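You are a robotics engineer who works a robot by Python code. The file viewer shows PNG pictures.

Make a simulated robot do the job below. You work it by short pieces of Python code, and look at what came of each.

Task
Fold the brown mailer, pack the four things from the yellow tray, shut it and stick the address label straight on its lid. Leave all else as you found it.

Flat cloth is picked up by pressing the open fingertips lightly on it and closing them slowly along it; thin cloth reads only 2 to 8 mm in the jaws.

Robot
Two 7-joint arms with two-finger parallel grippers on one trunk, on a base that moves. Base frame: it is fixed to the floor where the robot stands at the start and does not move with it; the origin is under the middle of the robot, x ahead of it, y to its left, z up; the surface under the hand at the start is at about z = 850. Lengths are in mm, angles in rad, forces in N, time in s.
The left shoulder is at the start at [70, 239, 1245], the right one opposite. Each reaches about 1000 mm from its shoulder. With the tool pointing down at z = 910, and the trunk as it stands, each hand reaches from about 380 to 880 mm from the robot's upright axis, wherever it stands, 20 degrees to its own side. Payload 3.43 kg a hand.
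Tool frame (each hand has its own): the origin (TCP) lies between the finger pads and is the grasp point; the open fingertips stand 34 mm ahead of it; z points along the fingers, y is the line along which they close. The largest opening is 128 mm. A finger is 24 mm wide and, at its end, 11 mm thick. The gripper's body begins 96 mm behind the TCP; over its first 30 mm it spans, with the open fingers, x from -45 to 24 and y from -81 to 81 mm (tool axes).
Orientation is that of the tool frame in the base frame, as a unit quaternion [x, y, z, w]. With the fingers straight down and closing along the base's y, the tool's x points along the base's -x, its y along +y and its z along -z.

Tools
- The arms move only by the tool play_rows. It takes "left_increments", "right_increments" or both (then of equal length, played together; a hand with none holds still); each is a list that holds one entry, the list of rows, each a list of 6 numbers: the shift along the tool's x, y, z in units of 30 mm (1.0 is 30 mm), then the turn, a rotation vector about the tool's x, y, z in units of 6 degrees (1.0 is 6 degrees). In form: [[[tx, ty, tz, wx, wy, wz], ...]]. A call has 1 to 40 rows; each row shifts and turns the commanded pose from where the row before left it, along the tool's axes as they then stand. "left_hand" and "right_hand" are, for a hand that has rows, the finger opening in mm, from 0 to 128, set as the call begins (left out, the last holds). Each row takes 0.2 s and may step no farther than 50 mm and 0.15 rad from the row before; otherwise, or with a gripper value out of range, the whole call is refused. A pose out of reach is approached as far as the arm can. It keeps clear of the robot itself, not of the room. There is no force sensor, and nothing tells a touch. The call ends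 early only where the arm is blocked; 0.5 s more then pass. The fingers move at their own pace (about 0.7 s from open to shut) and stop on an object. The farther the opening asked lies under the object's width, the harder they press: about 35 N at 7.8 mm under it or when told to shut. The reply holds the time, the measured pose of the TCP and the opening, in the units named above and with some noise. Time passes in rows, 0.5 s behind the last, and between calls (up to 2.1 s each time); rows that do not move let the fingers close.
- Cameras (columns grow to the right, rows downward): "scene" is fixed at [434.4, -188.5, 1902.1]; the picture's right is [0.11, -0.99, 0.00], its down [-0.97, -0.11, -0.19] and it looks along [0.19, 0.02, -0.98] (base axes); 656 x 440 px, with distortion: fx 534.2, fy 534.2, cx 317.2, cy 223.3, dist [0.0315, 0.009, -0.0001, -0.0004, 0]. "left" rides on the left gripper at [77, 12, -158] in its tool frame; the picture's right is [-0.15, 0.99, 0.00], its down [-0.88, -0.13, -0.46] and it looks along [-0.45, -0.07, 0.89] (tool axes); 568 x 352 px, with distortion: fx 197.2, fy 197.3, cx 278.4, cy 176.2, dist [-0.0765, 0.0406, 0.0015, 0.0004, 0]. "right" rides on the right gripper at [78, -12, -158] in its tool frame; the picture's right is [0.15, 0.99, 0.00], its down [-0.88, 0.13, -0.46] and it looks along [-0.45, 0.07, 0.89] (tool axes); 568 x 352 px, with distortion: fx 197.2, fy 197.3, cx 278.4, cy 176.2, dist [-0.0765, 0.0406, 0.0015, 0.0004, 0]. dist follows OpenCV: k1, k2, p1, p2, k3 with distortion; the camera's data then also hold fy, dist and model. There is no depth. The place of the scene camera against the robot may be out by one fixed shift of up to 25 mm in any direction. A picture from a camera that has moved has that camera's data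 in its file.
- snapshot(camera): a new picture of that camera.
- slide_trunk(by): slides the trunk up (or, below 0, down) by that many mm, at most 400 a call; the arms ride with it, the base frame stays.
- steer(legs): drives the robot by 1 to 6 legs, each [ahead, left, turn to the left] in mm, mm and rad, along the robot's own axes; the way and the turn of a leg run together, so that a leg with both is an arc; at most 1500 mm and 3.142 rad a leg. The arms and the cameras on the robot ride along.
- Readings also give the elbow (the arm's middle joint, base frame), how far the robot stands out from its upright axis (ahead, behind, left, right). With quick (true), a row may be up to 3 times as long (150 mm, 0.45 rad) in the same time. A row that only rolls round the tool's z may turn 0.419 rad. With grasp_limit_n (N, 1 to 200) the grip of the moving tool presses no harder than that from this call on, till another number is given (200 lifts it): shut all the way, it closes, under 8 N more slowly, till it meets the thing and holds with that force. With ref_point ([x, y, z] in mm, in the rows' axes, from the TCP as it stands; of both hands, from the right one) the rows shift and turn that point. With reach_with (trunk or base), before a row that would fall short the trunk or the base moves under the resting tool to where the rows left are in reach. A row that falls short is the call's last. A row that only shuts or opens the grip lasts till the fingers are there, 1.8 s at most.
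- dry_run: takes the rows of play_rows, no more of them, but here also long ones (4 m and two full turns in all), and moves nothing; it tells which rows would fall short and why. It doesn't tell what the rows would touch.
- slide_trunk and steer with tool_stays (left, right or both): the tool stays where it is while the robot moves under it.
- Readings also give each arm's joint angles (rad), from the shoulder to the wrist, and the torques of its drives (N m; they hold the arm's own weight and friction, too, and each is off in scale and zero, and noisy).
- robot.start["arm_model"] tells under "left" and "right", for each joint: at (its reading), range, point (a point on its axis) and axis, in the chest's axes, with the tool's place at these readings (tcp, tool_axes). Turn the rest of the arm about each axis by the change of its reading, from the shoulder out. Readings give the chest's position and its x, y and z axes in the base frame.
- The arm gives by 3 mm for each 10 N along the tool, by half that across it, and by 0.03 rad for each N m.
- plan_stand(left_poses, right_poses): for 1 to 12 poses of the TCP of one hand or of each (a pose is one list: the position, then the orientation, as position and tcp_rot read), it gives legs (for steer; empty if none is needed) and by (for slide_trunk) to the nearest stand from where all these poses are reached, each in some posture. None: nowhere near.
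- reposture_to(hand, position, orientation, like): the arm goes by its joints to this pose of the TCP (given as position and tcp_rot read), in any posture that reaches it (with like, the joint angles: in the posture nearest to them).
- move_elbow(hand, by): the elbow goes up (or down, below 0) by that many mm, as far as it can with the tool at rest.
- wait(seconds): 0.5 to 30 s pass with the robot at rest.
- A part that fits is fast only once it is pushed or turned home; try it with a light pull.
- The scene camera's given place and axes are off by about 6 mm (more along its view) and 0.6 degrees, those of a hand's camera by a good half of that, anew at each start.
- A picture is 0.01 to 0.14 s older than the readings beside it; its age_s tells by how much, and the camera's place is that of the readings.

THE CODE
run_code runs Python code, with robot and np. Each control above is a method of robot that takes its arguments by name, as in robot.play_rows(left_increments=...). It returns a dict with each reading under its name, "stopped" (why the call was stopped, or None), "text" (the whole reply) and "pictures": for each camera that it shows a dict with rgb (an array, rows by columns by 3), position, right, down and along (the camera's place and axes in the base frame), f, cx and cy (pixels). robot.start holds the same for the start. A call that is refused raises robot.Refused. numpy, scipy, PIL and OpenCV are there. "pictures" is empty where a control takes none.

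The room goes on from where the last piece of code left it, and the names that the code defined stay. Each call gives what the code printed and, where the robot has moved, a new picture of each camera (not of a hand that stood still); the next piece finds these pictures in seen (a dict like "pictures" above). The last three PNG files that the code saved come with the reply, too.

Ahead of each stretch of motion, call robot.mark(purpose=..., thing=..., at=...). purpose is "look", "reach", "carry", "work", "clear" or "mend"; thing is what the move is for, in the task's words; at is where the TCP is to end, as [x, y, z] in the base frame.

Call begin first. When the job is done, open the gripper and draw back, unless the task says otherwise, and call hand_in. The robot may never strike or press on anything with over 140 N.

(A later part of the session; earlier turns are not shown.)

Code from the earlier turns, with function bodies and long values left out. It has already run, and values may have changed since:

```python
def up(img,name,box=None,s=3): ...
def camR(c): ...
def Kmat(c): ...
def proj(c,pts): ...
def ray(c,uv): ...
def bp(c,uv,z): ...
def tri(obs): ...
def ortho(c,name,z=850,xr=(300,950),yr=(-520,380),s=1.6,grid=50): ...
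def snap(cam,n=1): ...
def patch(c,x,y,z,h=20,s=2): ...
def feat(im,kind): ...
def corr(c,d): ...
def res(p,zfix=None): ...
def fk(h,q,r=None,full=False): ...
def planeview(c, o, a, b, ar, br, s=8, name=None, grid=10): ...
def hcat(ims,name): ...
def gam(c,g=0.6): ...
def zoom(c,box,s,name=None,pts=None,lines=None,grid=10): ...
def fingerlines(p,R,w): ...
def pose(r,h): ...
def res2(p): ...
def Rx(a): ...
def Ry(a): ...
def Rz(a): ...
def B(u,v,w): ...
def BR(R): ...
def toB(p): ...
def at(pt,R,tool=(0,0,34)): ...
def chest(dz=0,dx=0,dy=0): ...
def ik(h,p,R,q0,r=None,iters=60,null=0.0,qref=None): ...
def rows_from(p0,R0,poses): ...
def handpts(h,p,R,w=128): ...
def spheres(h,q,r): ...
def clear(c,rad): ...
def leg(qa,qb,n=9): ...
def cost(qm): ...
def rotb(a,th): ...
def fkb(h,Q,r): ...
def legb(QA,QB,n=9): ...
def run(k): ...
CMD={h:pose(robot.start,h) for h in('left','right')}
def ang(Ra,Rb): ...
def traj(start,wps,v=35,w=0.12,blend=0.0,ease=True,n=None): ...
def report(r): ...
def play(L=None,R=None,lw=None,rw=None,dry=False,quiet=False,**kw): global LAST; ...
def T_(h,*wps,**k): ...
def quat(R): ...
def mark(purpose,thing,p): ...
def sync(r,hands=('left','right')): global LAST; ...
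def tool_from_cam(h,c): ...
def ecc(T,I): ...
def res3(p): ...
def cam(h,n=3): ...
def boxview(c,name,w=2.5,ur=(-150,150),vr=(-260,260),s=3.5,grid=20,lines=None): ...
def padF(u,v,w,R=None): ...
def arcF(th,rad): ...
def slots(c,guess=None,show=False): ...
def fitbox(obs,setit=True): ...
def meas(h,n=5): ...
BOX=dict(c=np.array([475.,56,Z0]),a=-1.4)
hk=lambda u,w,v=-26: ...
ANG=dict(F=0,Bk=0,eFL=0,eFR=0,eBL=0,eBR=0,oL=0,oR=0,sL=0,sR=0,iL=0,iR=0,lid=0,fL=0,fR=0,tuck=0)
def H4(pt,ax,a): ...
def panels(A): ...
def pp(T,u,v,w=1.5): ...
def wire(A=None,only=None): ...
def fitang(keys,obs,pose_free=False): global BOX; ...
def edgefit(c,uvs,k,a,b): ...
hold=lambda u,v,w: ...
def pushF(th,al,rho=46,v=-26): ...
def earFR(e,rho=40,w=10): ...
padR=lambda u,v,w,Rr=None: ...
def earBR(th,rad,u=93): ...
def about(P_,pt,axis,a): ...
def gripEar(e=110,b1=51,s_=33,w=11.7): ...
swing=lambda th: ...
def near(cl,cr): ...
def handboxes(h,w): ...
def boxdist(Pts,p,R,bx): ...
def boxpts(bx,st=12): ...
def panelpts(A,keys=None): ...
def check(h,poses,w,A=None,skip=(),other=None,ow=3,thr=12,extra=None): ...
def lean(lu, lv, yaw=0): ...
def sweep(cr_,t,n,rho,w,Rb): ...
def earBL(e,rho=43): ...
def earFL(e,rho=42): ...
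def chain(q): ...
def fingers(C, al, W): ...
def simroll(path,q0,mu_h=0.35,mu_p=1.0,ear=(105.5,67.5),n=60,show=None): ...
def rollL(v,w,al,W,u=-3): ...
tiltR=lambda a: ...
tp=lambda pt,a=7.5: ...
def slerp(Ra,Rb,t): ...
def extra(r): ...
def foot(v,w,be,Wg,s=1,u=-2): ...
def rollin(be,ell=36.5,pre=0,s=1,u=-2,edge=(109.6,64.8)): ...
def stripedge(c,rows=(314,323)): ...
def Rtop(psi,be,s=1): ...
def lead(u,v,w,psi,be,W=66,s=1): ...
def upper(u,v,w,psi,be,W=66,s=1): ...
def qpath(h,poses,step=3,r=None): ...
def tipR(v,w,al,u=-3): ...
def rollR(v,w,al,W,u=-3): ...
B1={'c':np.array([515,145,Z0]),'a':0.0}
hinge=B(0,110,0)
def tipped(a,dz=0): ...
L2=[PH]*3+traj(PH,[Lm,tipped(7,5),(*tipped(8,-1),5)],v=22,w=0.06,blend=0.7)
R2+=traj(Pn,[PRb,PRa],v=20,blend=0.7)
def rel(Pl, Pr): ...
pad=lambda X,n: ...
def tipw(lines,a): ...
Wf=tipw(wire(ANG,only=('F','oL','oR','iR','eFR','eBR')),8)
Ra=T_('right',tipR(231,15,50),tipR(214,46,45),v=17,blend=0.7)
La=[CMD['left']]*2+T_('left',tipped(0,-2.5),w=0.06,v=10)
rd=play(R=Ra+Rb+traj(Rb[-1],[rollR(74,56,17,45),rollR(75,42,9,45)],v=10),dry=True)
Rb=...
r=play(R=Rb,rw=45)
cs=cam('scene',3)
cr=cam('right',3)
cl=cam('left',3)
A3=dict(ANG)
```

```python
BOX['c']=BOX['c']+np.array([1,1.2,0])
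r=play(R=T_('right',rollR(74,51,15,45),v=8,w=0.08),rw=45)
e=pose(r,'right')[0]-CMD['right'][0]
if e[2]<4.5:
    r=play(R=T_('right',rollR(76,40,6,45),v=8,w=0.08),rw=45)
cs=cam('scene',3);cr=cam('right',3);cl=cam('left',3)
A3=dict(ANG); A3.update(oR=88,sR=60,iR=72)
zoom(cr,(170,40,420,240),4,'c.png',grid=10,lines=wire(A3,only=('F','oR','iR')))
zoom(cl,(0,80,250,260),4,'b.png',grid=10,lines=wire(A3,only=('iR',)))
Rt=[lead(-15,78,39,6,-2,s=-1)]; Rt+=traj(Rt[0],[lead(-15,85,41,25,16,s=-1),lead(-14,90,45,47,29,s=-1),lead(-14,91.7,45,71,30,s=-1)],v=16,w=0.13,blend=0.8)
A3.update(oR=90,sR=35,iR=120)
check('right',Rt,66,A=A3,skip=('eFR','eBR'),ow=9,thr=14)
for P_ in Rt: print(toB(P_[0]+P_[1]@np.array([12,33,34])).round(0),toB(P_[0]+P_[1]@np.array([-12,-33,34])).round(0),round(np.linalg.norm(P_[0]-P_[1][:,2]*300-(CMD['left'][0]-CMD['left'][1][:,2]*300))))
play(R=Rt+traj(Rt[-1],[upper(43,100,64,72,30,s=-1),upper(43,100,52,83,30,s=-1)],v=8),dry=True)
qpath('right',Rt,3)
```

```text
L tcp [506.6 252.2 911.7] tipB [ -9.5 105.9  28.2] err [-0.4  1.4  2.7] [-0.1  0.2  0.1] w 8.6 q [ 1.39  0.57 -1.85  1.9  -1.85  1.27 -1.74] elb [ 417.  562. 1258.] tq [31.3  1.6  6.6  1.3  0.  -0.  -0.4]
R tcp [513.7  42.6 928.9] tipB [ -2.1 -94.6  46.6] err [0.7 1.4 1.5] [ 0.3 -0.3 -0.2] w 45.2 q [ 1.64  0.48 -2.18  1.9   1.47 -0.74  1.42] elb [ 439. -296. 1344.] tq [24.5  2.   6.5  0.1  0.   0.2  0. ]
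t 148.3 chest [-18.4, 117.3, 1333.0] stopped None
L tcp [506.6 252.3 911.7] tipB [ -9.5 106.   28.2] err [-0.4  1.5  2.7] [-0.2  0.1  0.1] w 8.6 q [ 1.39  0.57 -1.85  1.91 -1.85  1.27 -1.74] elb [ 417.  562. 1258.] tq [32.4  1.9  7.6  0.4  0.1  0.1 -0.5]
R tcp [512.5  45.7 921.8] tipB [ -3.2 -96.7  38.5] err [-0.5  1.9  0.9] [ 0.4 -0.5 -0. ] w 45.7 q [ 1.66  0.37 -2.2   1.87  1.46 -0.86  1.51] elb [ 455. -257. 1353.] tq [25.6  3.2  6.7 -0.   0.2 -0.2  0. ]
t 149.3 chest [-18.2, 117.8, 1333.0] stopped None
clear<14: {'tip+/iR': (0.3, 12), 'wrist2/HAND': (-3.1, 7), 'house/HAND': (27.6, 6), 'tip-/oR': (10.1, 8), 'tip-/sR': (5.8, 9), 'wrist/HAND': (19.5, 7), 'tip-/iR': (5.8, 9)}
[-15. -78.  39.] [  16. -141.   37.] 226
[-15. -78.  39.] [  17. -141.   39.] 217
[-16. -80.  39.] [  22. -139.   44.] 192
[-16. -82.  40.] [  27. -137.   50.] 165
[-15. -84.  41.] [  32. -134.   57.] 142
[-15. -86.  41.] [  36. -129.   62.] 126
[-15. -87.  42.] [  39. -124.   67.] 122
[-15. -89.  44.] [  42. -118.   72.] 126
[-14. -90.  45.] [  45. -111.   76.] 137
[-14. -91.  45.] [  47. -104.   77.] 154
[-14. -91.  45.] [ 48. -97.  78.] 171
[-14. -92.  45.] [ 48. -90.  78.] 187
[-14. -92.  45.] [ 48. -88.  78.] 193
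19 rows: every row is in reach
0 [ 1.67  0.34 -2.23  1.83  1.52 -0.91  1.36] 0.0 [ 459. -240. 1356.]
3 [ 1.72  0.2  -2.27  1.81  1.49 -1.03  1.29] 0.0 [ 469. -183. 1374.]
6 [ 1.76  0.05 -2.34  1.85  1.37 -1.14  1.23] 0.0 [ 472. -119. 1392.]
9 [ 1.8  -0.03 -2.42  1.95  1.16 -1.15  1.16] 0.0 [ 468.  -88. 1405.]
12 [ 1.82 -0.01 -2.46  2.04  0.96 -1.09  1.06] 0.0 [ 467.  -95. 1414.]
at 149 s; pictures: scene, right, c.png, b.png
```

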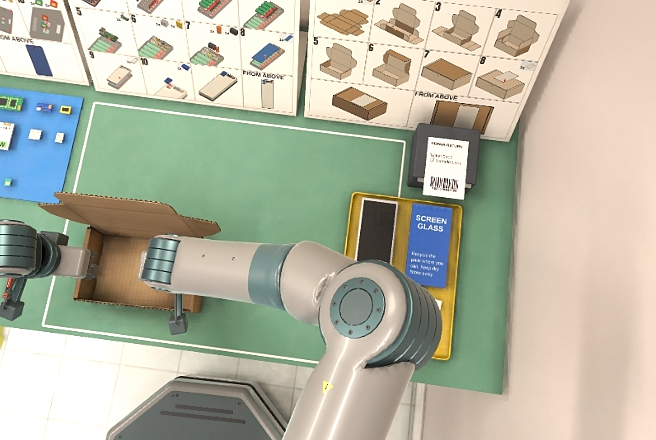

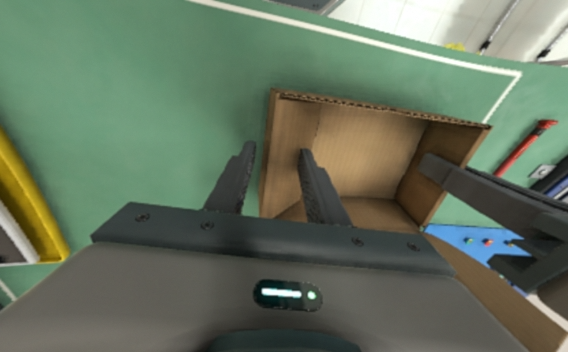

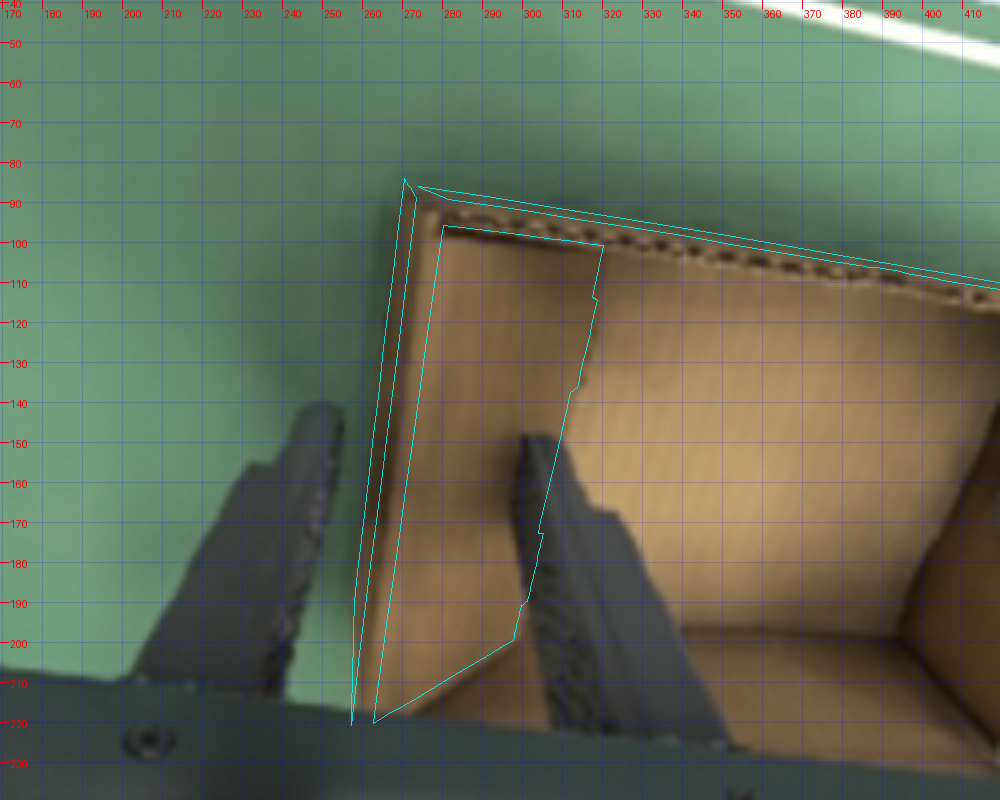

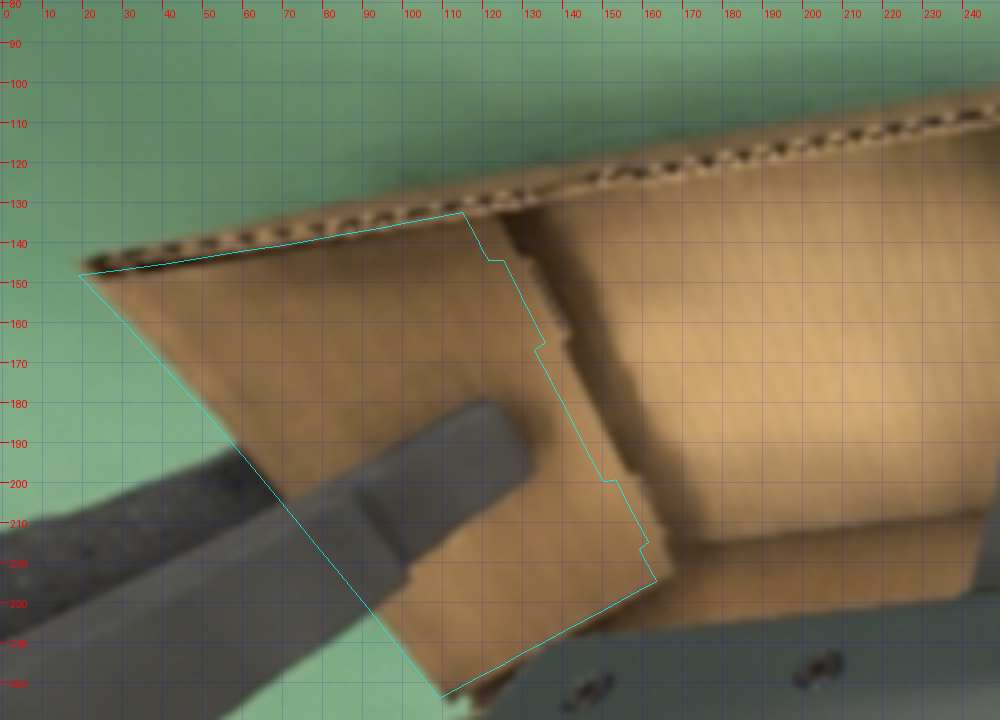

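```python
W=80
Rt=[lead(-16,76,39,6,-3,W,-1)]; Rt+=traj(Rt[0],[lead(-21,84,41,30,12,W,-1),lead(-25,89.5,45,54,23.5,W,-1),lead(-26,91.7,45,74.5,24.5,W,-1)],v=16,w=0.13,blend=0.8)
check('right',Rt,W,A=A3,skip=('eFR','eBR'),ow=9,thr=14)
for P_ in Rt: print(toB(P_[0]+P_[1]@np.array([12,W/2,34])).round(0),toB(P_[0]+P_[1]@np.array([-12,-W/2,34])).round(0),round(np.linalg.norm(P_[0]-P_[1][:,2]*300-(CMD['left'][0]-CMD['left'][1][:,2]*300))))
rd=play(R=Rt+traj(Rt[-1],[upper(47,99.5,64,75.5,24.5,W,-1),upper(47,99.5,52,85,24.5,W,-1)],v=8),dry=True)
dm=min(np.linalg.norm(P_[0]-P_[1][:,2]*300-(CMD['left'][0]-CMD['left'][1][:,2]*300)) for P_ in Rt)
if 'every row' in rd['text'] and dm>140:
    mark('work','brown mailer: top of right inner wall',Rt[-1][0])
    r=play(R=Rt,rw=W)
    cs=cam('scene',5);cr=cam('right',3);cl=cam('left',3)
    pl,Rl=meas('right'); print('lead',toB(pl+Rl@np.array([12,W/2,34])),'upper',toB(pl+Rl@np.array([0,-W/2,34])))
    zoom(cr,(170,60,420,240),4.5,'c.png',grid=10,lines=wire(A3,only=('oR','sR')))
    zoom(cl,(0,100,200,290),5,'b.png',grid=10,lines=wire(A3,only=('iR',)))
    zoom(cs,(140,215,260,335),7,'a.png',grid=10)
```

```text
clear<14: {'tip+/iR': (0.4, 12), 'wrist2/HAND': (15.2, 7), 'tip-/oR': (10.8, 9), 'tip-/sR': (6.0, 9), 'tip-/iR': (6.0, 10), 'tip-/lid': (11.9, 12), 'tip-/fR': (12.3, 11), 'fin+/F': (13.5, 12)}
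[-16. -76.  39.] [  16. -153.   35.] 237
[-17. -76.  39.] [  18. -152.   37.] 230
[-18. -78.  39.] [  24. -150.   42.] 210
[-20. -80.  40.] [  29. -147.   48.] 190
[-21. -82.  40.] [  35. -143.   54.] 170
[-22. -84.  41.] [  40. -138.   59.] 156
[-23. -86.  42.] [  43. -131.   64.] 149
[-24. -87.  43.] [  46. -124.   70.] 148
[-25. -89.  44.] [  48. -116.   75.] 153
[-26. -90.  45.] [  49. -108.   77.] 163
[-26. -91.  45.] [ 50. -99.  78.] 177
[-26. -91.  45.] [ 51. -91.  78.] 189
[-26. -92.  45.] [ 51. -88.  78.] 193
19 rows: every row is in reach
L tcp [505.2 250.6 912.4] tipB [-10.8 104.3  28.9] err [-1.8 -0.2  3.4] [-0.2  0.  -0.1] w 8.6 q [ 1.4   0.57 -1.85  1.91 -1.84  1.27 -1.74] elb [ 416.  560. 1258.] tq [31.6  3.3  6.8  1.2 -0.7  0.6  0.3]
R tcp [513.2  62.3 942.8] tipB [ 10.9 -87.7  62.4] err [-1.5  2.2  0.8] [ 0.1 -0.2 -0.3] w 79.5 q [ 1.68  0.2  -2.22  2.06  0.97 -1.24  0.78] elb [ 471. -180. 1359.] tq [24.3  5.   5.2  1.4  0.4 -0.8 -0.2]
t 152.3 chest [-19.0, 117.4, 1327.2] stopped None
lead [-26.795 -88.884  46.744] upper [ 46.296 -97.225  80.391]
at 152 s; pictures: scene, right, c.png, b.png, a.png
```

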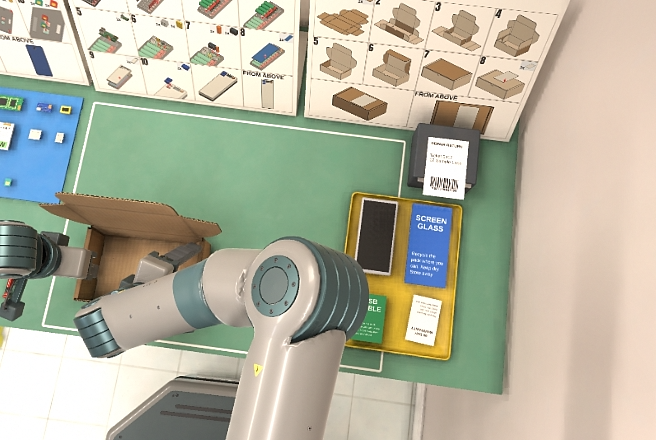

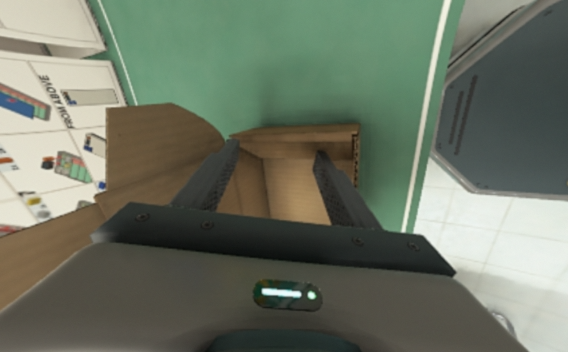

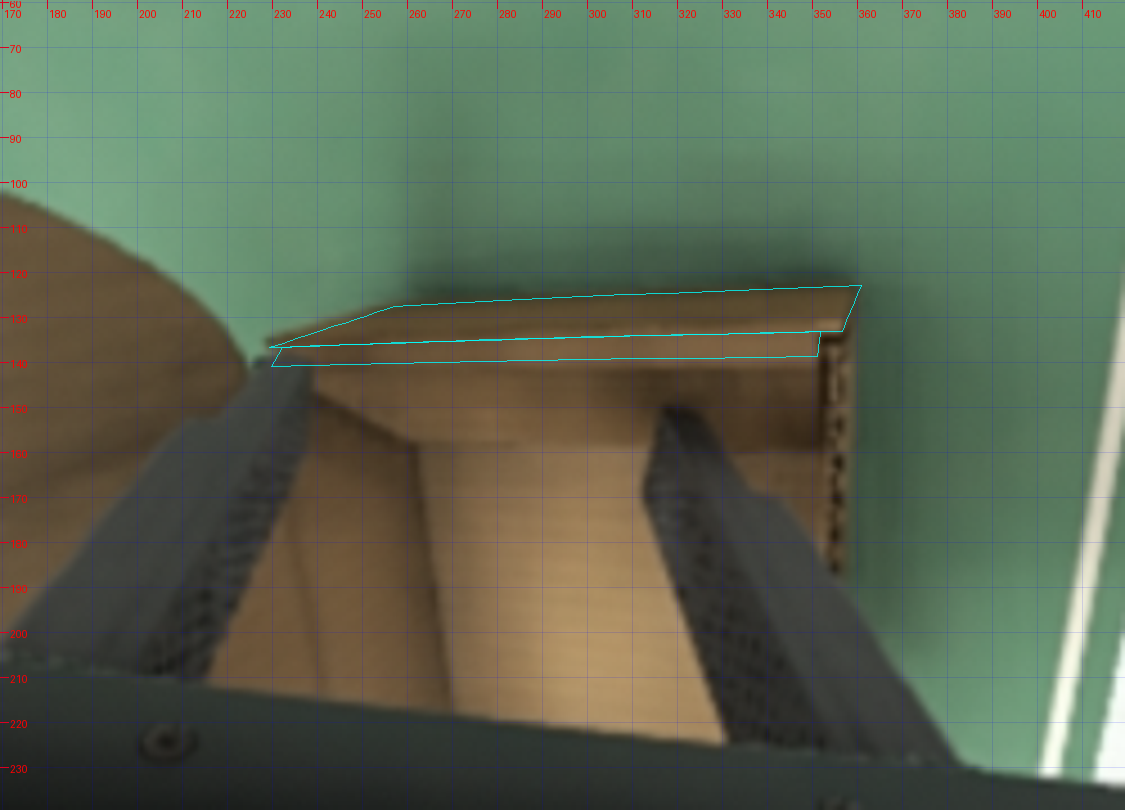

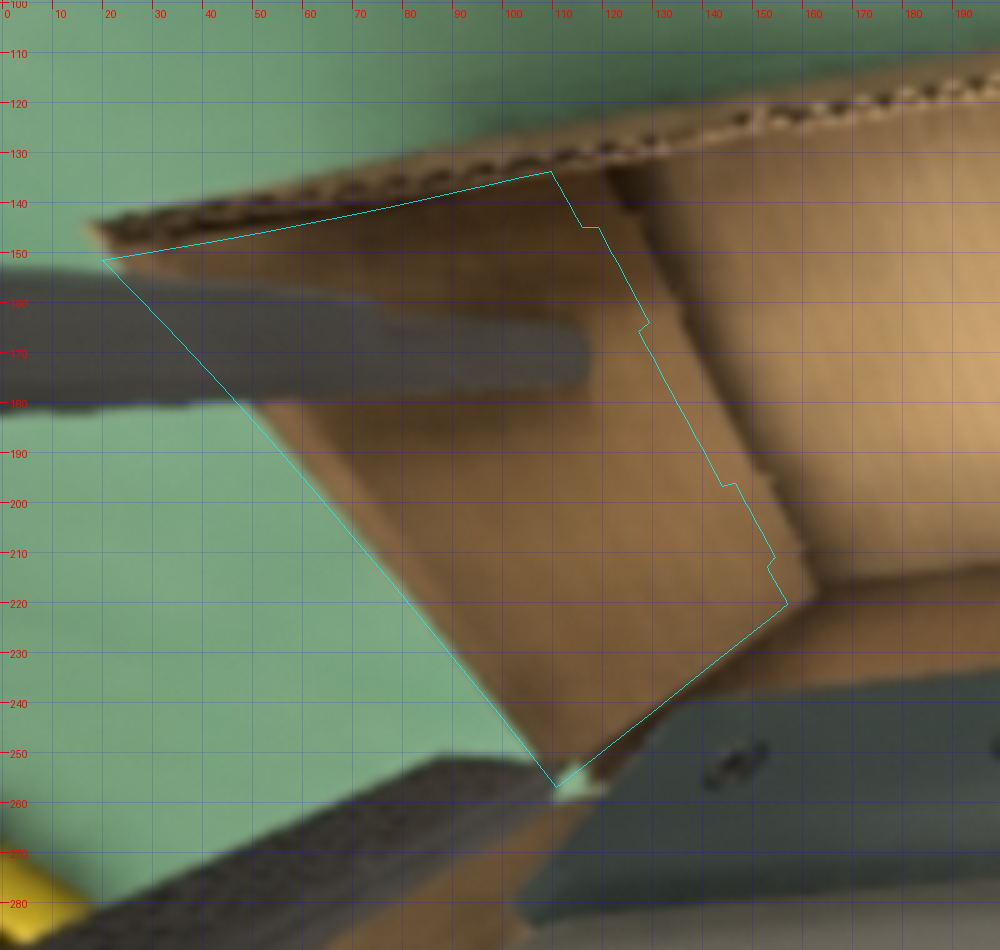

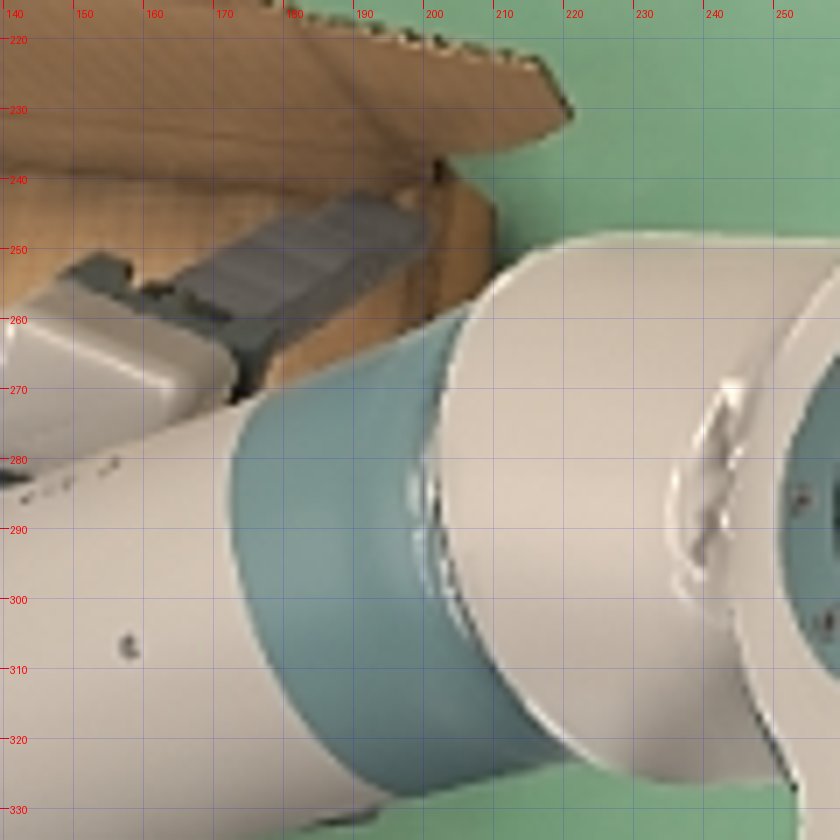

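```python
Rp=T_('right',upper(47,101,63.5,76,24.5,W,-1),upper(47,101,61,85,24.5,W,-1),upper(47,101,52,85.5,24.5,W,-1),v=5,w=0.06,blend=0.4)
mark('work','brown mailer: right inner wall tabs',Rp[-1][0])
r=play(R=Rp,rw=W); extra(r)
cs=cam('scene',5);cr=cam('right',3);c1=cam('left',5)
pl,Rl=meas('right'); print('lead',toB(pl+Rl@np.array([12,W/2,34])),'upper',toB(pl+Rl@np.array([0,-W/2,34])))
A3.update(sR=90,iR=90)
zoom(cr,(170,60,420,240),4.5,'c.png',grid=10,lines=wire(A3,only=('oR','sR')))
zoom(c1,(0,100,200,290),5,'b.png',grid=10,lines=wire(A3,only=('iR',)))
```

```text
L tcp [505.8 245.9 910.7] tipB [-10.2  99.4  27.2] err [-1.2 -4.9  1.7] [-0.6 -0.   0.2] w 8.6 q [ 1.4   0.56 -1.85  1.91 -1.84  1.26 -1.73] elb [ 417.  557. 1258.] tq [34.5  9.9  4.2 -1.2 -1.   3.2 -0.4]
R tcp [510.7  57.9 921.2] tipB [  8.9 -88.7  40.8] err [-2.   8.7  5.3] [ 1.7 -0.3 -0.8] w 78.9 q [ 1.57  0.3  -2.17  2.08  0.8  -1.23  0.58] elb [ 464. -226. 1313.] tq [21.  11.9 -2.   0.5  2.4 -4.6 -0.7]
t 154.6 chest [-18.6, 116.6, 1332.2] stopped None
[]
lead [-27.745 -97.687  24.639] upper [ 45.535 -93.204  58.608]
at 155 s; pictures: scene, right, left, c.png, b.png
```

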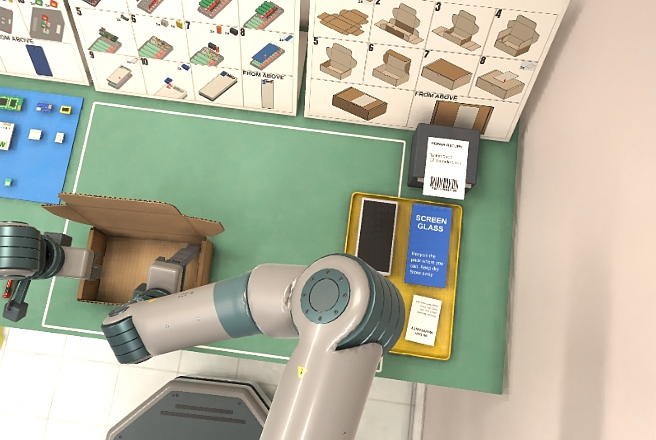

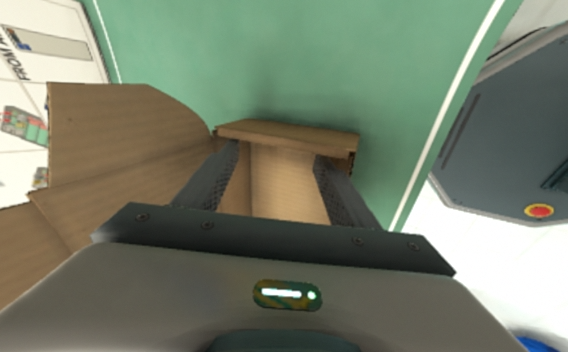

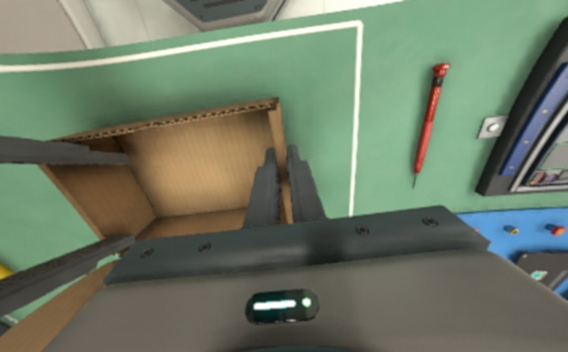

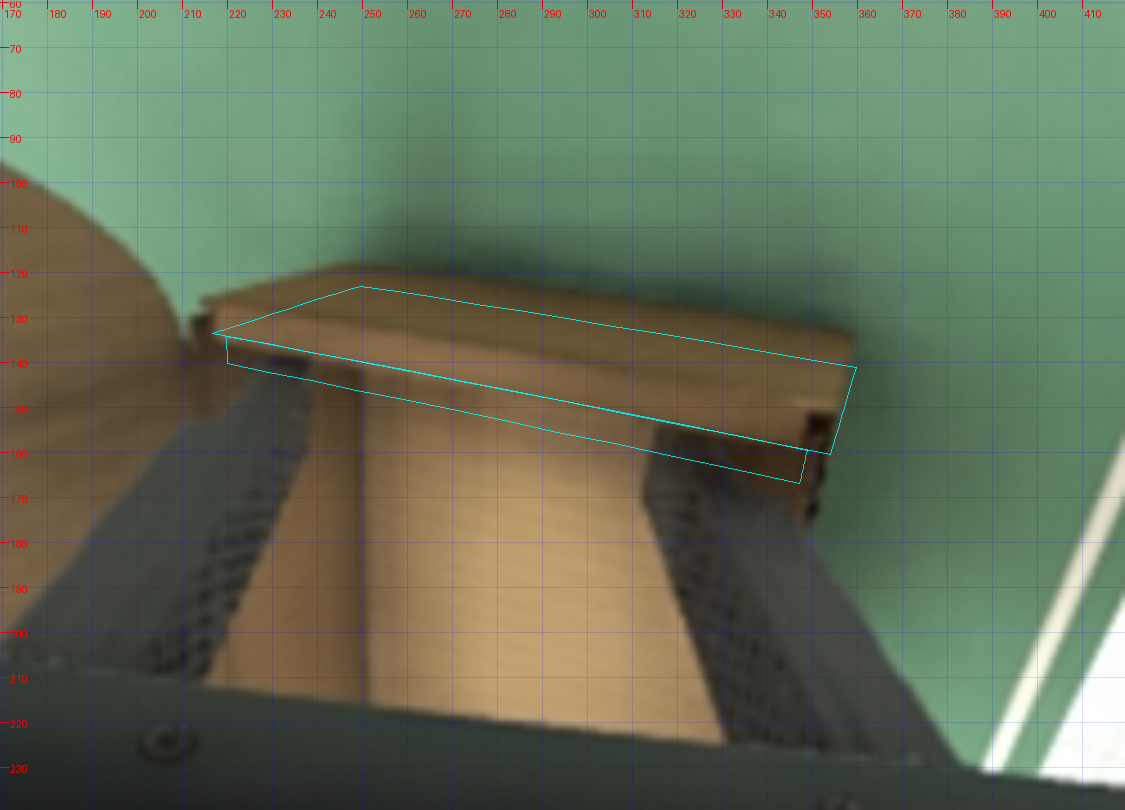

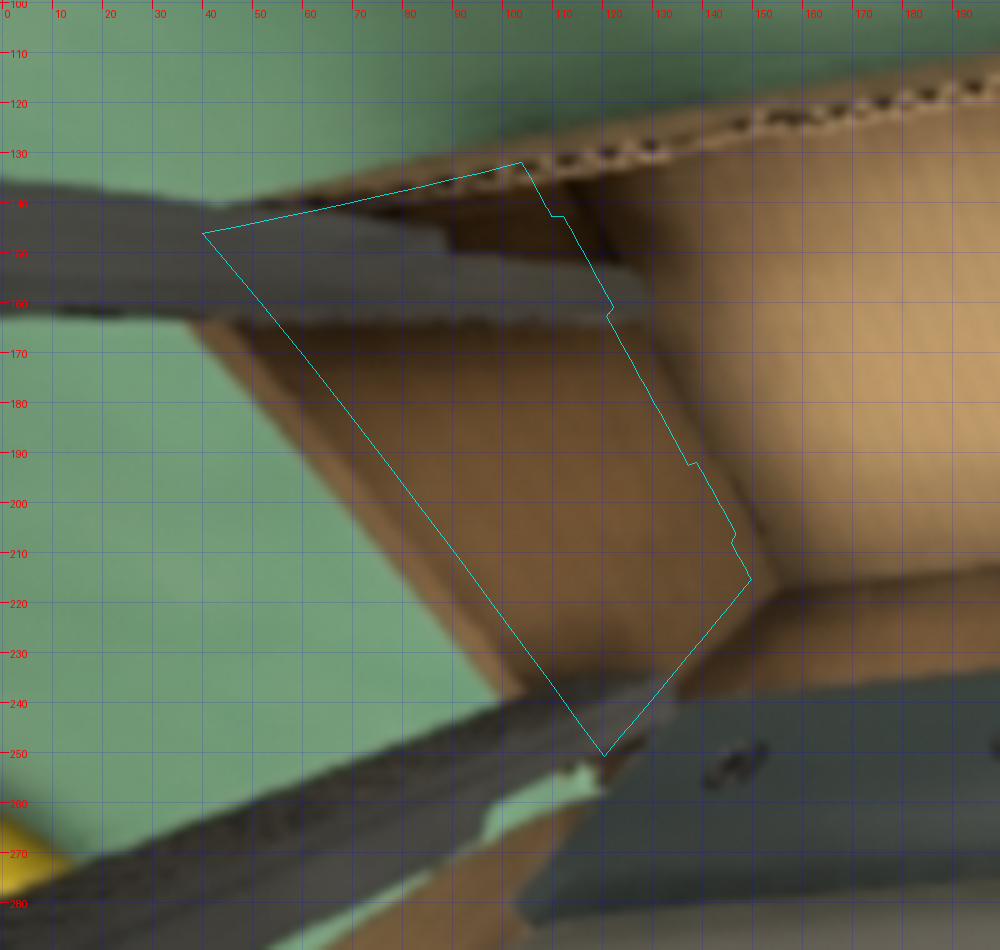

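```python
Rp=T_('right',upper(47,102,66,85,24.5,W,-1),upper(47,107,73,81.5,24.5,W,-1),v=6,w=0.05,blend=0.4)
mark('mend','brown mailer: right inner wall tabs',Rp[-1][0])
r=play(R=Rp,rw=W); extra(r)
cs=cam('scene',5);cr=cam('right',5);c1=cam('left',5)
pl,Rl=meas('right'); print('lead',toB(pl+Rl@np.array([12,W/2,34])),'upper',toB(pl+Rl@np.array([0,-W/2,34])))
pl,Rl=meas('left'); print('left',toB(pl+Rl[:,2]*34))
zoom(cr,(170,60,420,240),4.5,'c.png',grid=10,lines=wire(A3,only=('oR','sR')))
zoom(c1,(0,100,200,290),5,'b.png',grid=10,lines=wire(A3,only=('iR',)))
zoom(cs,(140,215,260,335),7,'a.png',grid=10)
```

```text
L tcp [505.5 244.9 910.9] tipB [-10.5  98.4  27.4] err [-1.5 -5.9  1.9] [-0.5 -0.   0.3] w 8.6 q [ 1.4   0.56 -1.85  1.91 -1.85  1.26 -1.73] elb [ 417.  560. 1256.] tq [34.3 10.   4.3 -1.2 -0.6  2.8 -1.1]
R tcp [512.2  52.  938.8] tipB [ 10.3 -95.5  58.4] err [-0.9  5.3  1.9] [ 1.5 -0.4 -0.2] w 79.8 q [ 1.59  0.31 -2.14  2.1   0.86 -1.28  0.61] elb [ 464. -228. 1324.] tq [23.3  8.6  2.2 -0.3  1.6 -3.6 -0.5]
t 156.3 chest [-18.3, 116.2, 1332.1] stopped None
[]
lead [ -27.823 -100.789   40.994] upper [  45.753 -100.746   74.62 ]
left [-10.067  98.932  27.966]
at 156 s; pictures: scene, right, c.png, b.png, a.png
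```

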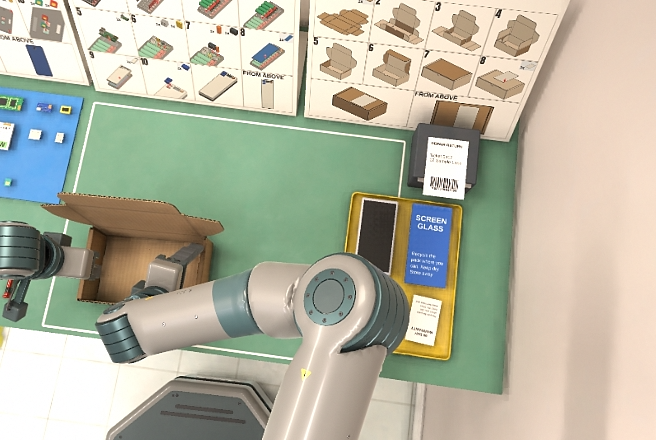

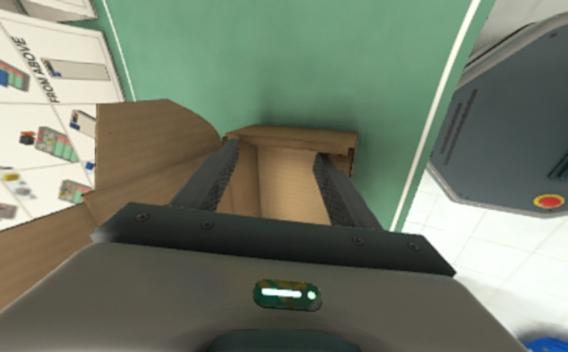

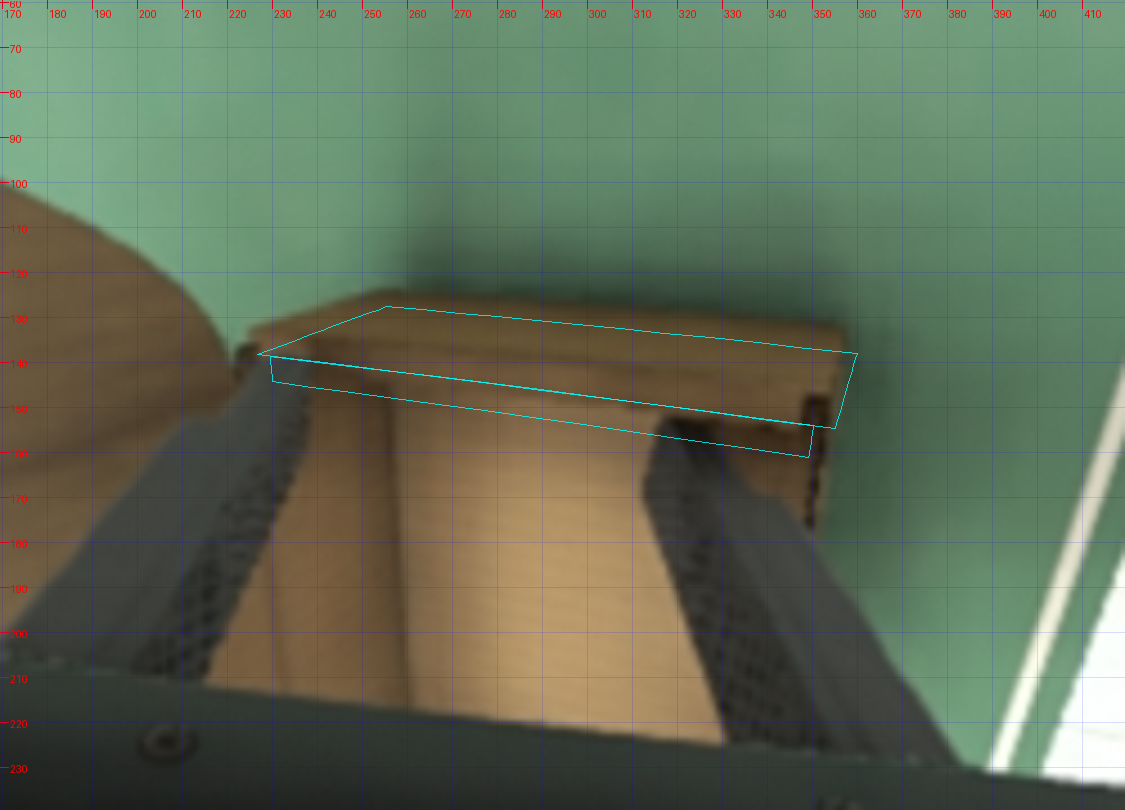

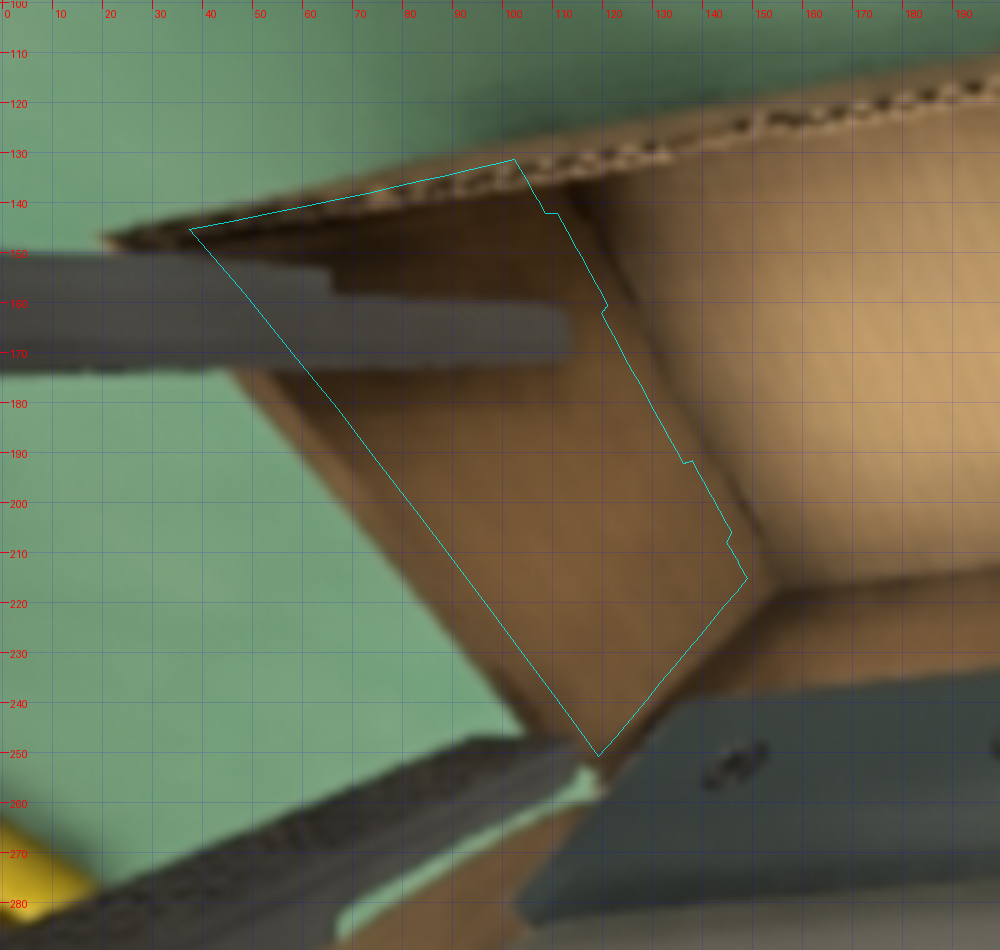

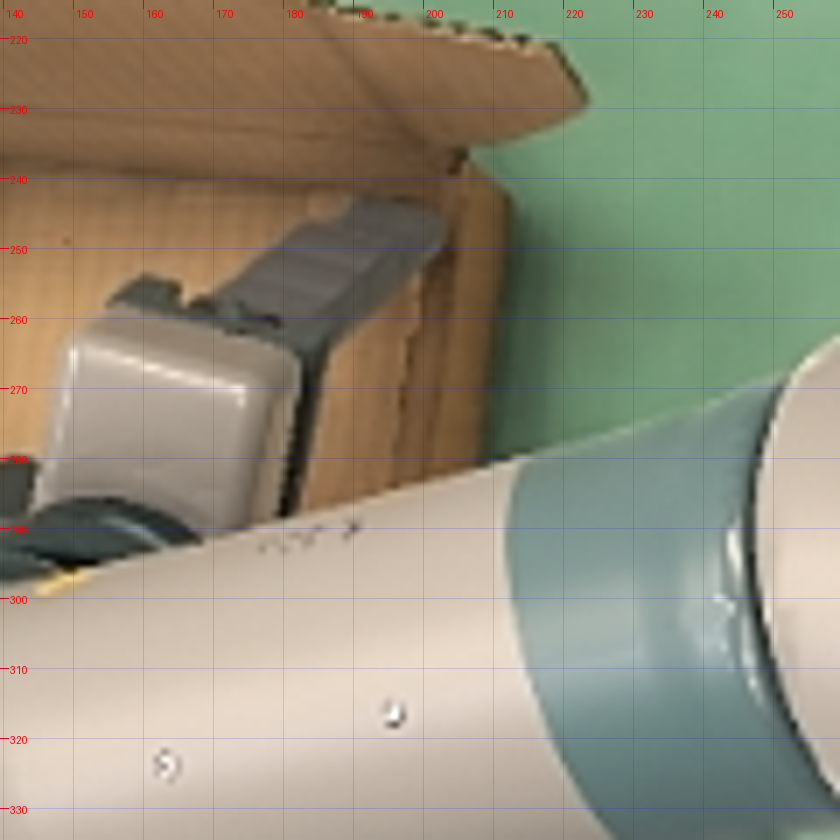

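```python
Rp=T_('right',upper(47,114,69.5,82,24.5,W,-1),v=3,w=0.05)
p,R_=CMD['left']; Lp=T_('left',(p+np.array([0,7,0]),R_),n=len(Rp))
mark('work','brown mailer: right inner wall tabs',Rp[-1][0])
r=play(L=Lp,R=Rp,lw=0,rw=W); extra(r)
cs=cam('scene',5);cr=cam('right',5);c1=cam('left',5)
pl,Rl=meas('right'); print('lead',toB(pl+Rl@np.array([12,W/2,34])),'upper',toB(pl+Rl@np.array([0,-W/2,34])))
pl,Rl=meas('left'); print('left',toB(pl+Rl[:,2]*34))
zoom(cr,(170,60,420,240),4.5,'c.png',grid=10,lines=wire(A3,only=('oR','sR')))
zoom(c1,(0,100,200,290),5,'b.png',grid=10,lines=wire(A3,only=('iR',)))
zoom(cs,(140,215,260,335),7,'a.png',grid=10)
```

```text
L tcp [505.1 248.3 910.7] tipB [-10.9 101.7  27.2] err [-1.9 -9.5  1.7] [-0.7  0.   0. ] w 8.7 q [ 1.4   0.57 -1.85  1.91 -1.85  1.26 -1.74] elb [ 420.  562. 1258.] tq [35.2 16.6  2.6 -4.2 -1.5  5.5 -1. ]
R tcp [511.7  51.7 939. ] tipB [  9.8 -95.   58.6] err [-1.3 12.5  5.6] [ 3.  -0.3 -0.7] w 79.8 q [ 1.58  0.33 -2.14  2.11  0.84 -1.26  0.62] elb [ 459. -235. 1318.] tq [21.8 17.  -6.9 -0.4  3.8 -7.3 -1.3]
t 157.7 chest [-18.3, 116.3, 1332.2] stopped None
[]
lead [ -27.164 -100.67    40.926] upper [  46.372 -101.594   74.625]
left [ -9.559 100.231  28.01 ]
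at 158 s; pictures: scene, c.png, b.png, a.png
```

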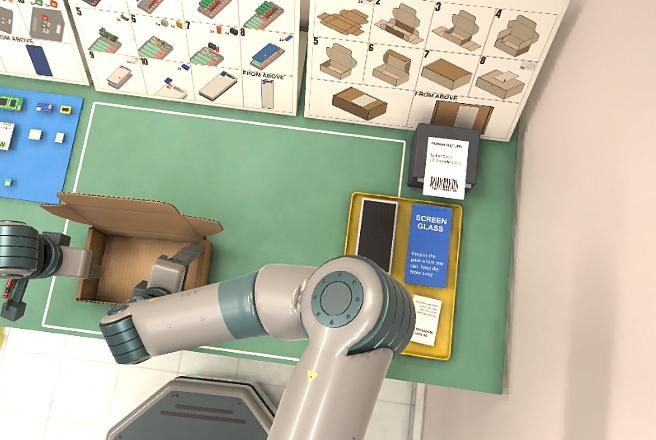

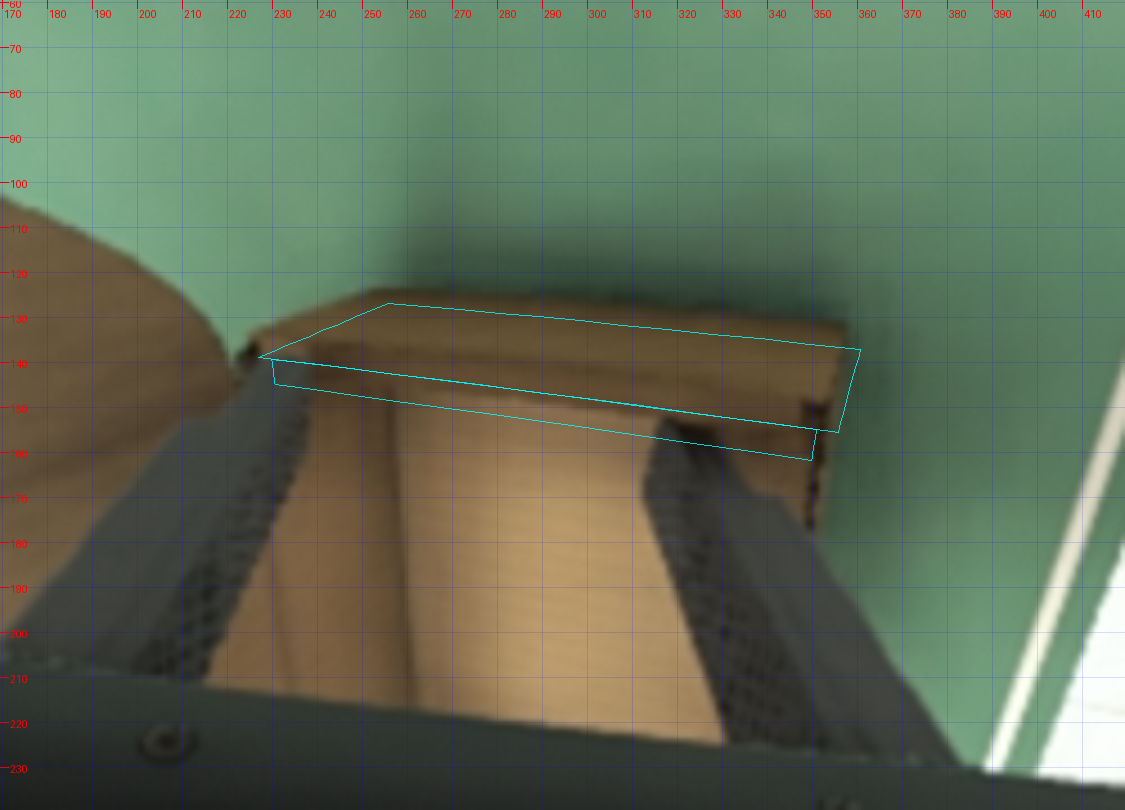

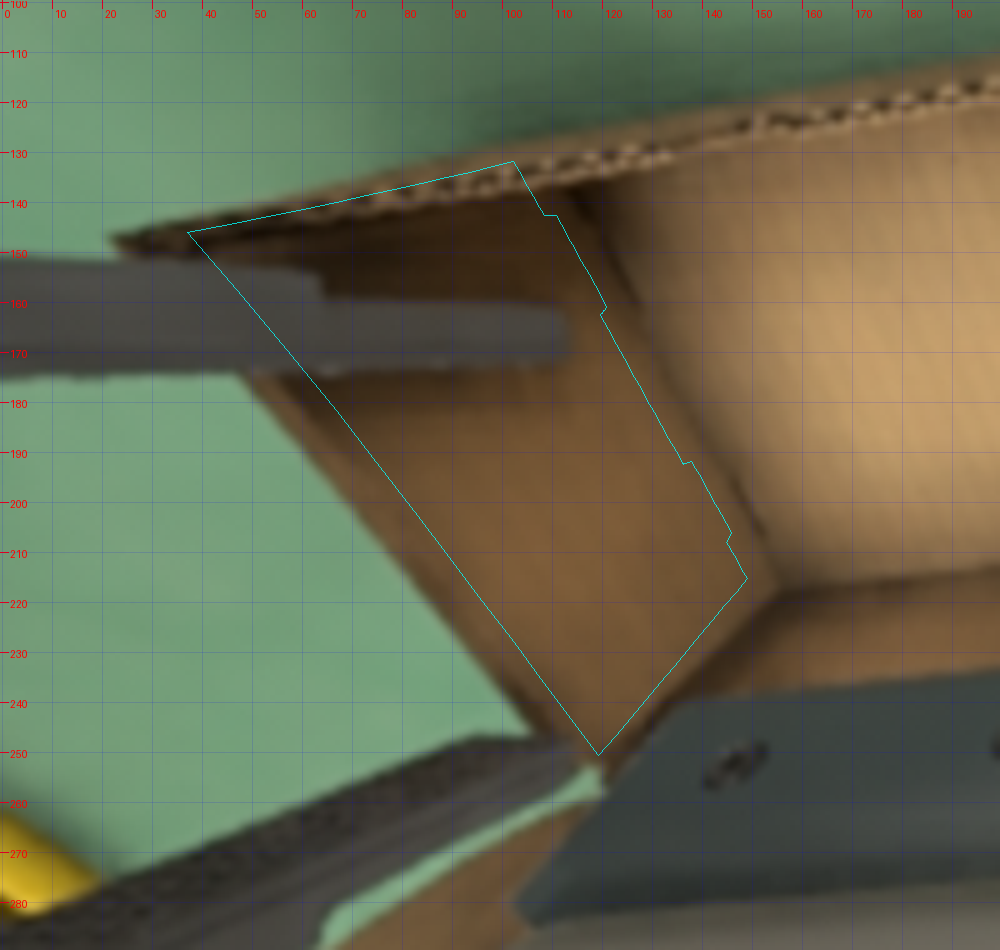

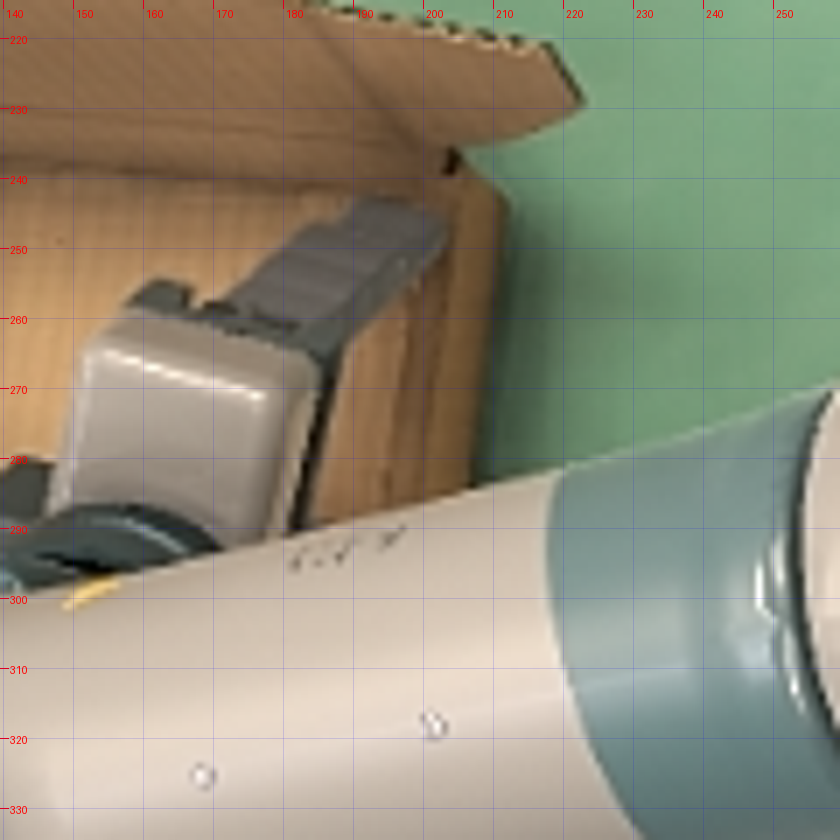

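```python
Rp=T_('right',upper(47,114,77.5,82,24.5,W,-1),v=4,w=0.05)
r=play(R=Rp,rw=W); extra(r)
def lookR():
    global cs,cr,c1
    cs=cam('scene',5);cr=cam('right',5);c1=cam('left',5)
    pl,Rl=meas('right'); print('lead',toB(pl+Rl@np.array([12,W/2,34])),'upper',toB(pl+Rl@np.array([0,-W/2,34])))
    pl,Rl=meas('left'); print('left',toB(pl+Rl[:,2]*34))
    zoom(cr,(170,60,420,240),4.5,'c.png',grid=10,lines=wire(A3,only=('oR','sR')))
    zoom(c1,(0,100,200,290),5,'b.png',grid=10,lines=wire(A3,only=('iR',)))
    zoom(cs,(140,215,260,335),7,'a.png',grid=10)
lookR()
```

```text
L tcp [505.2 248.6 912. ] tipB [-10.8 101.4  28.5] err [-1.8 -9.2  3. ] [-1.6  0.   0. ] w 8.6 q [ 1.4   0.58 -1.85  1.91 -1.84  1.25 -1.74] elb [ 416.  567. 1259.] tq [33.7 16.7  2.6 -4.  -2.2  5.7 -0.6]
R tcp [511.1  52.1 943.2] tipB [  9.3 -94.6  62.8] err [-1.9 12.9  1.8] [ 3.1 -0.5 -0.7] w 80.2 q [ 1.59  0.34 -2.13  2.12  0.84 -1.26  0.62] elb [ 458. -237. 1324.] tq [24.5 16.6 -4.3 -0.6  3.6 -7.4 -1.2]
t 158.7 chest [-17.8, 117.1, 1331.5] stopped None
[]
lead [ -25.861 -100.245   46.623] upper [  47.582 -101.18    80.522]
left [-10.716 100.151  27.878]
at 159 s; pictures: scene, right, c.png, b.png, a.png
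```

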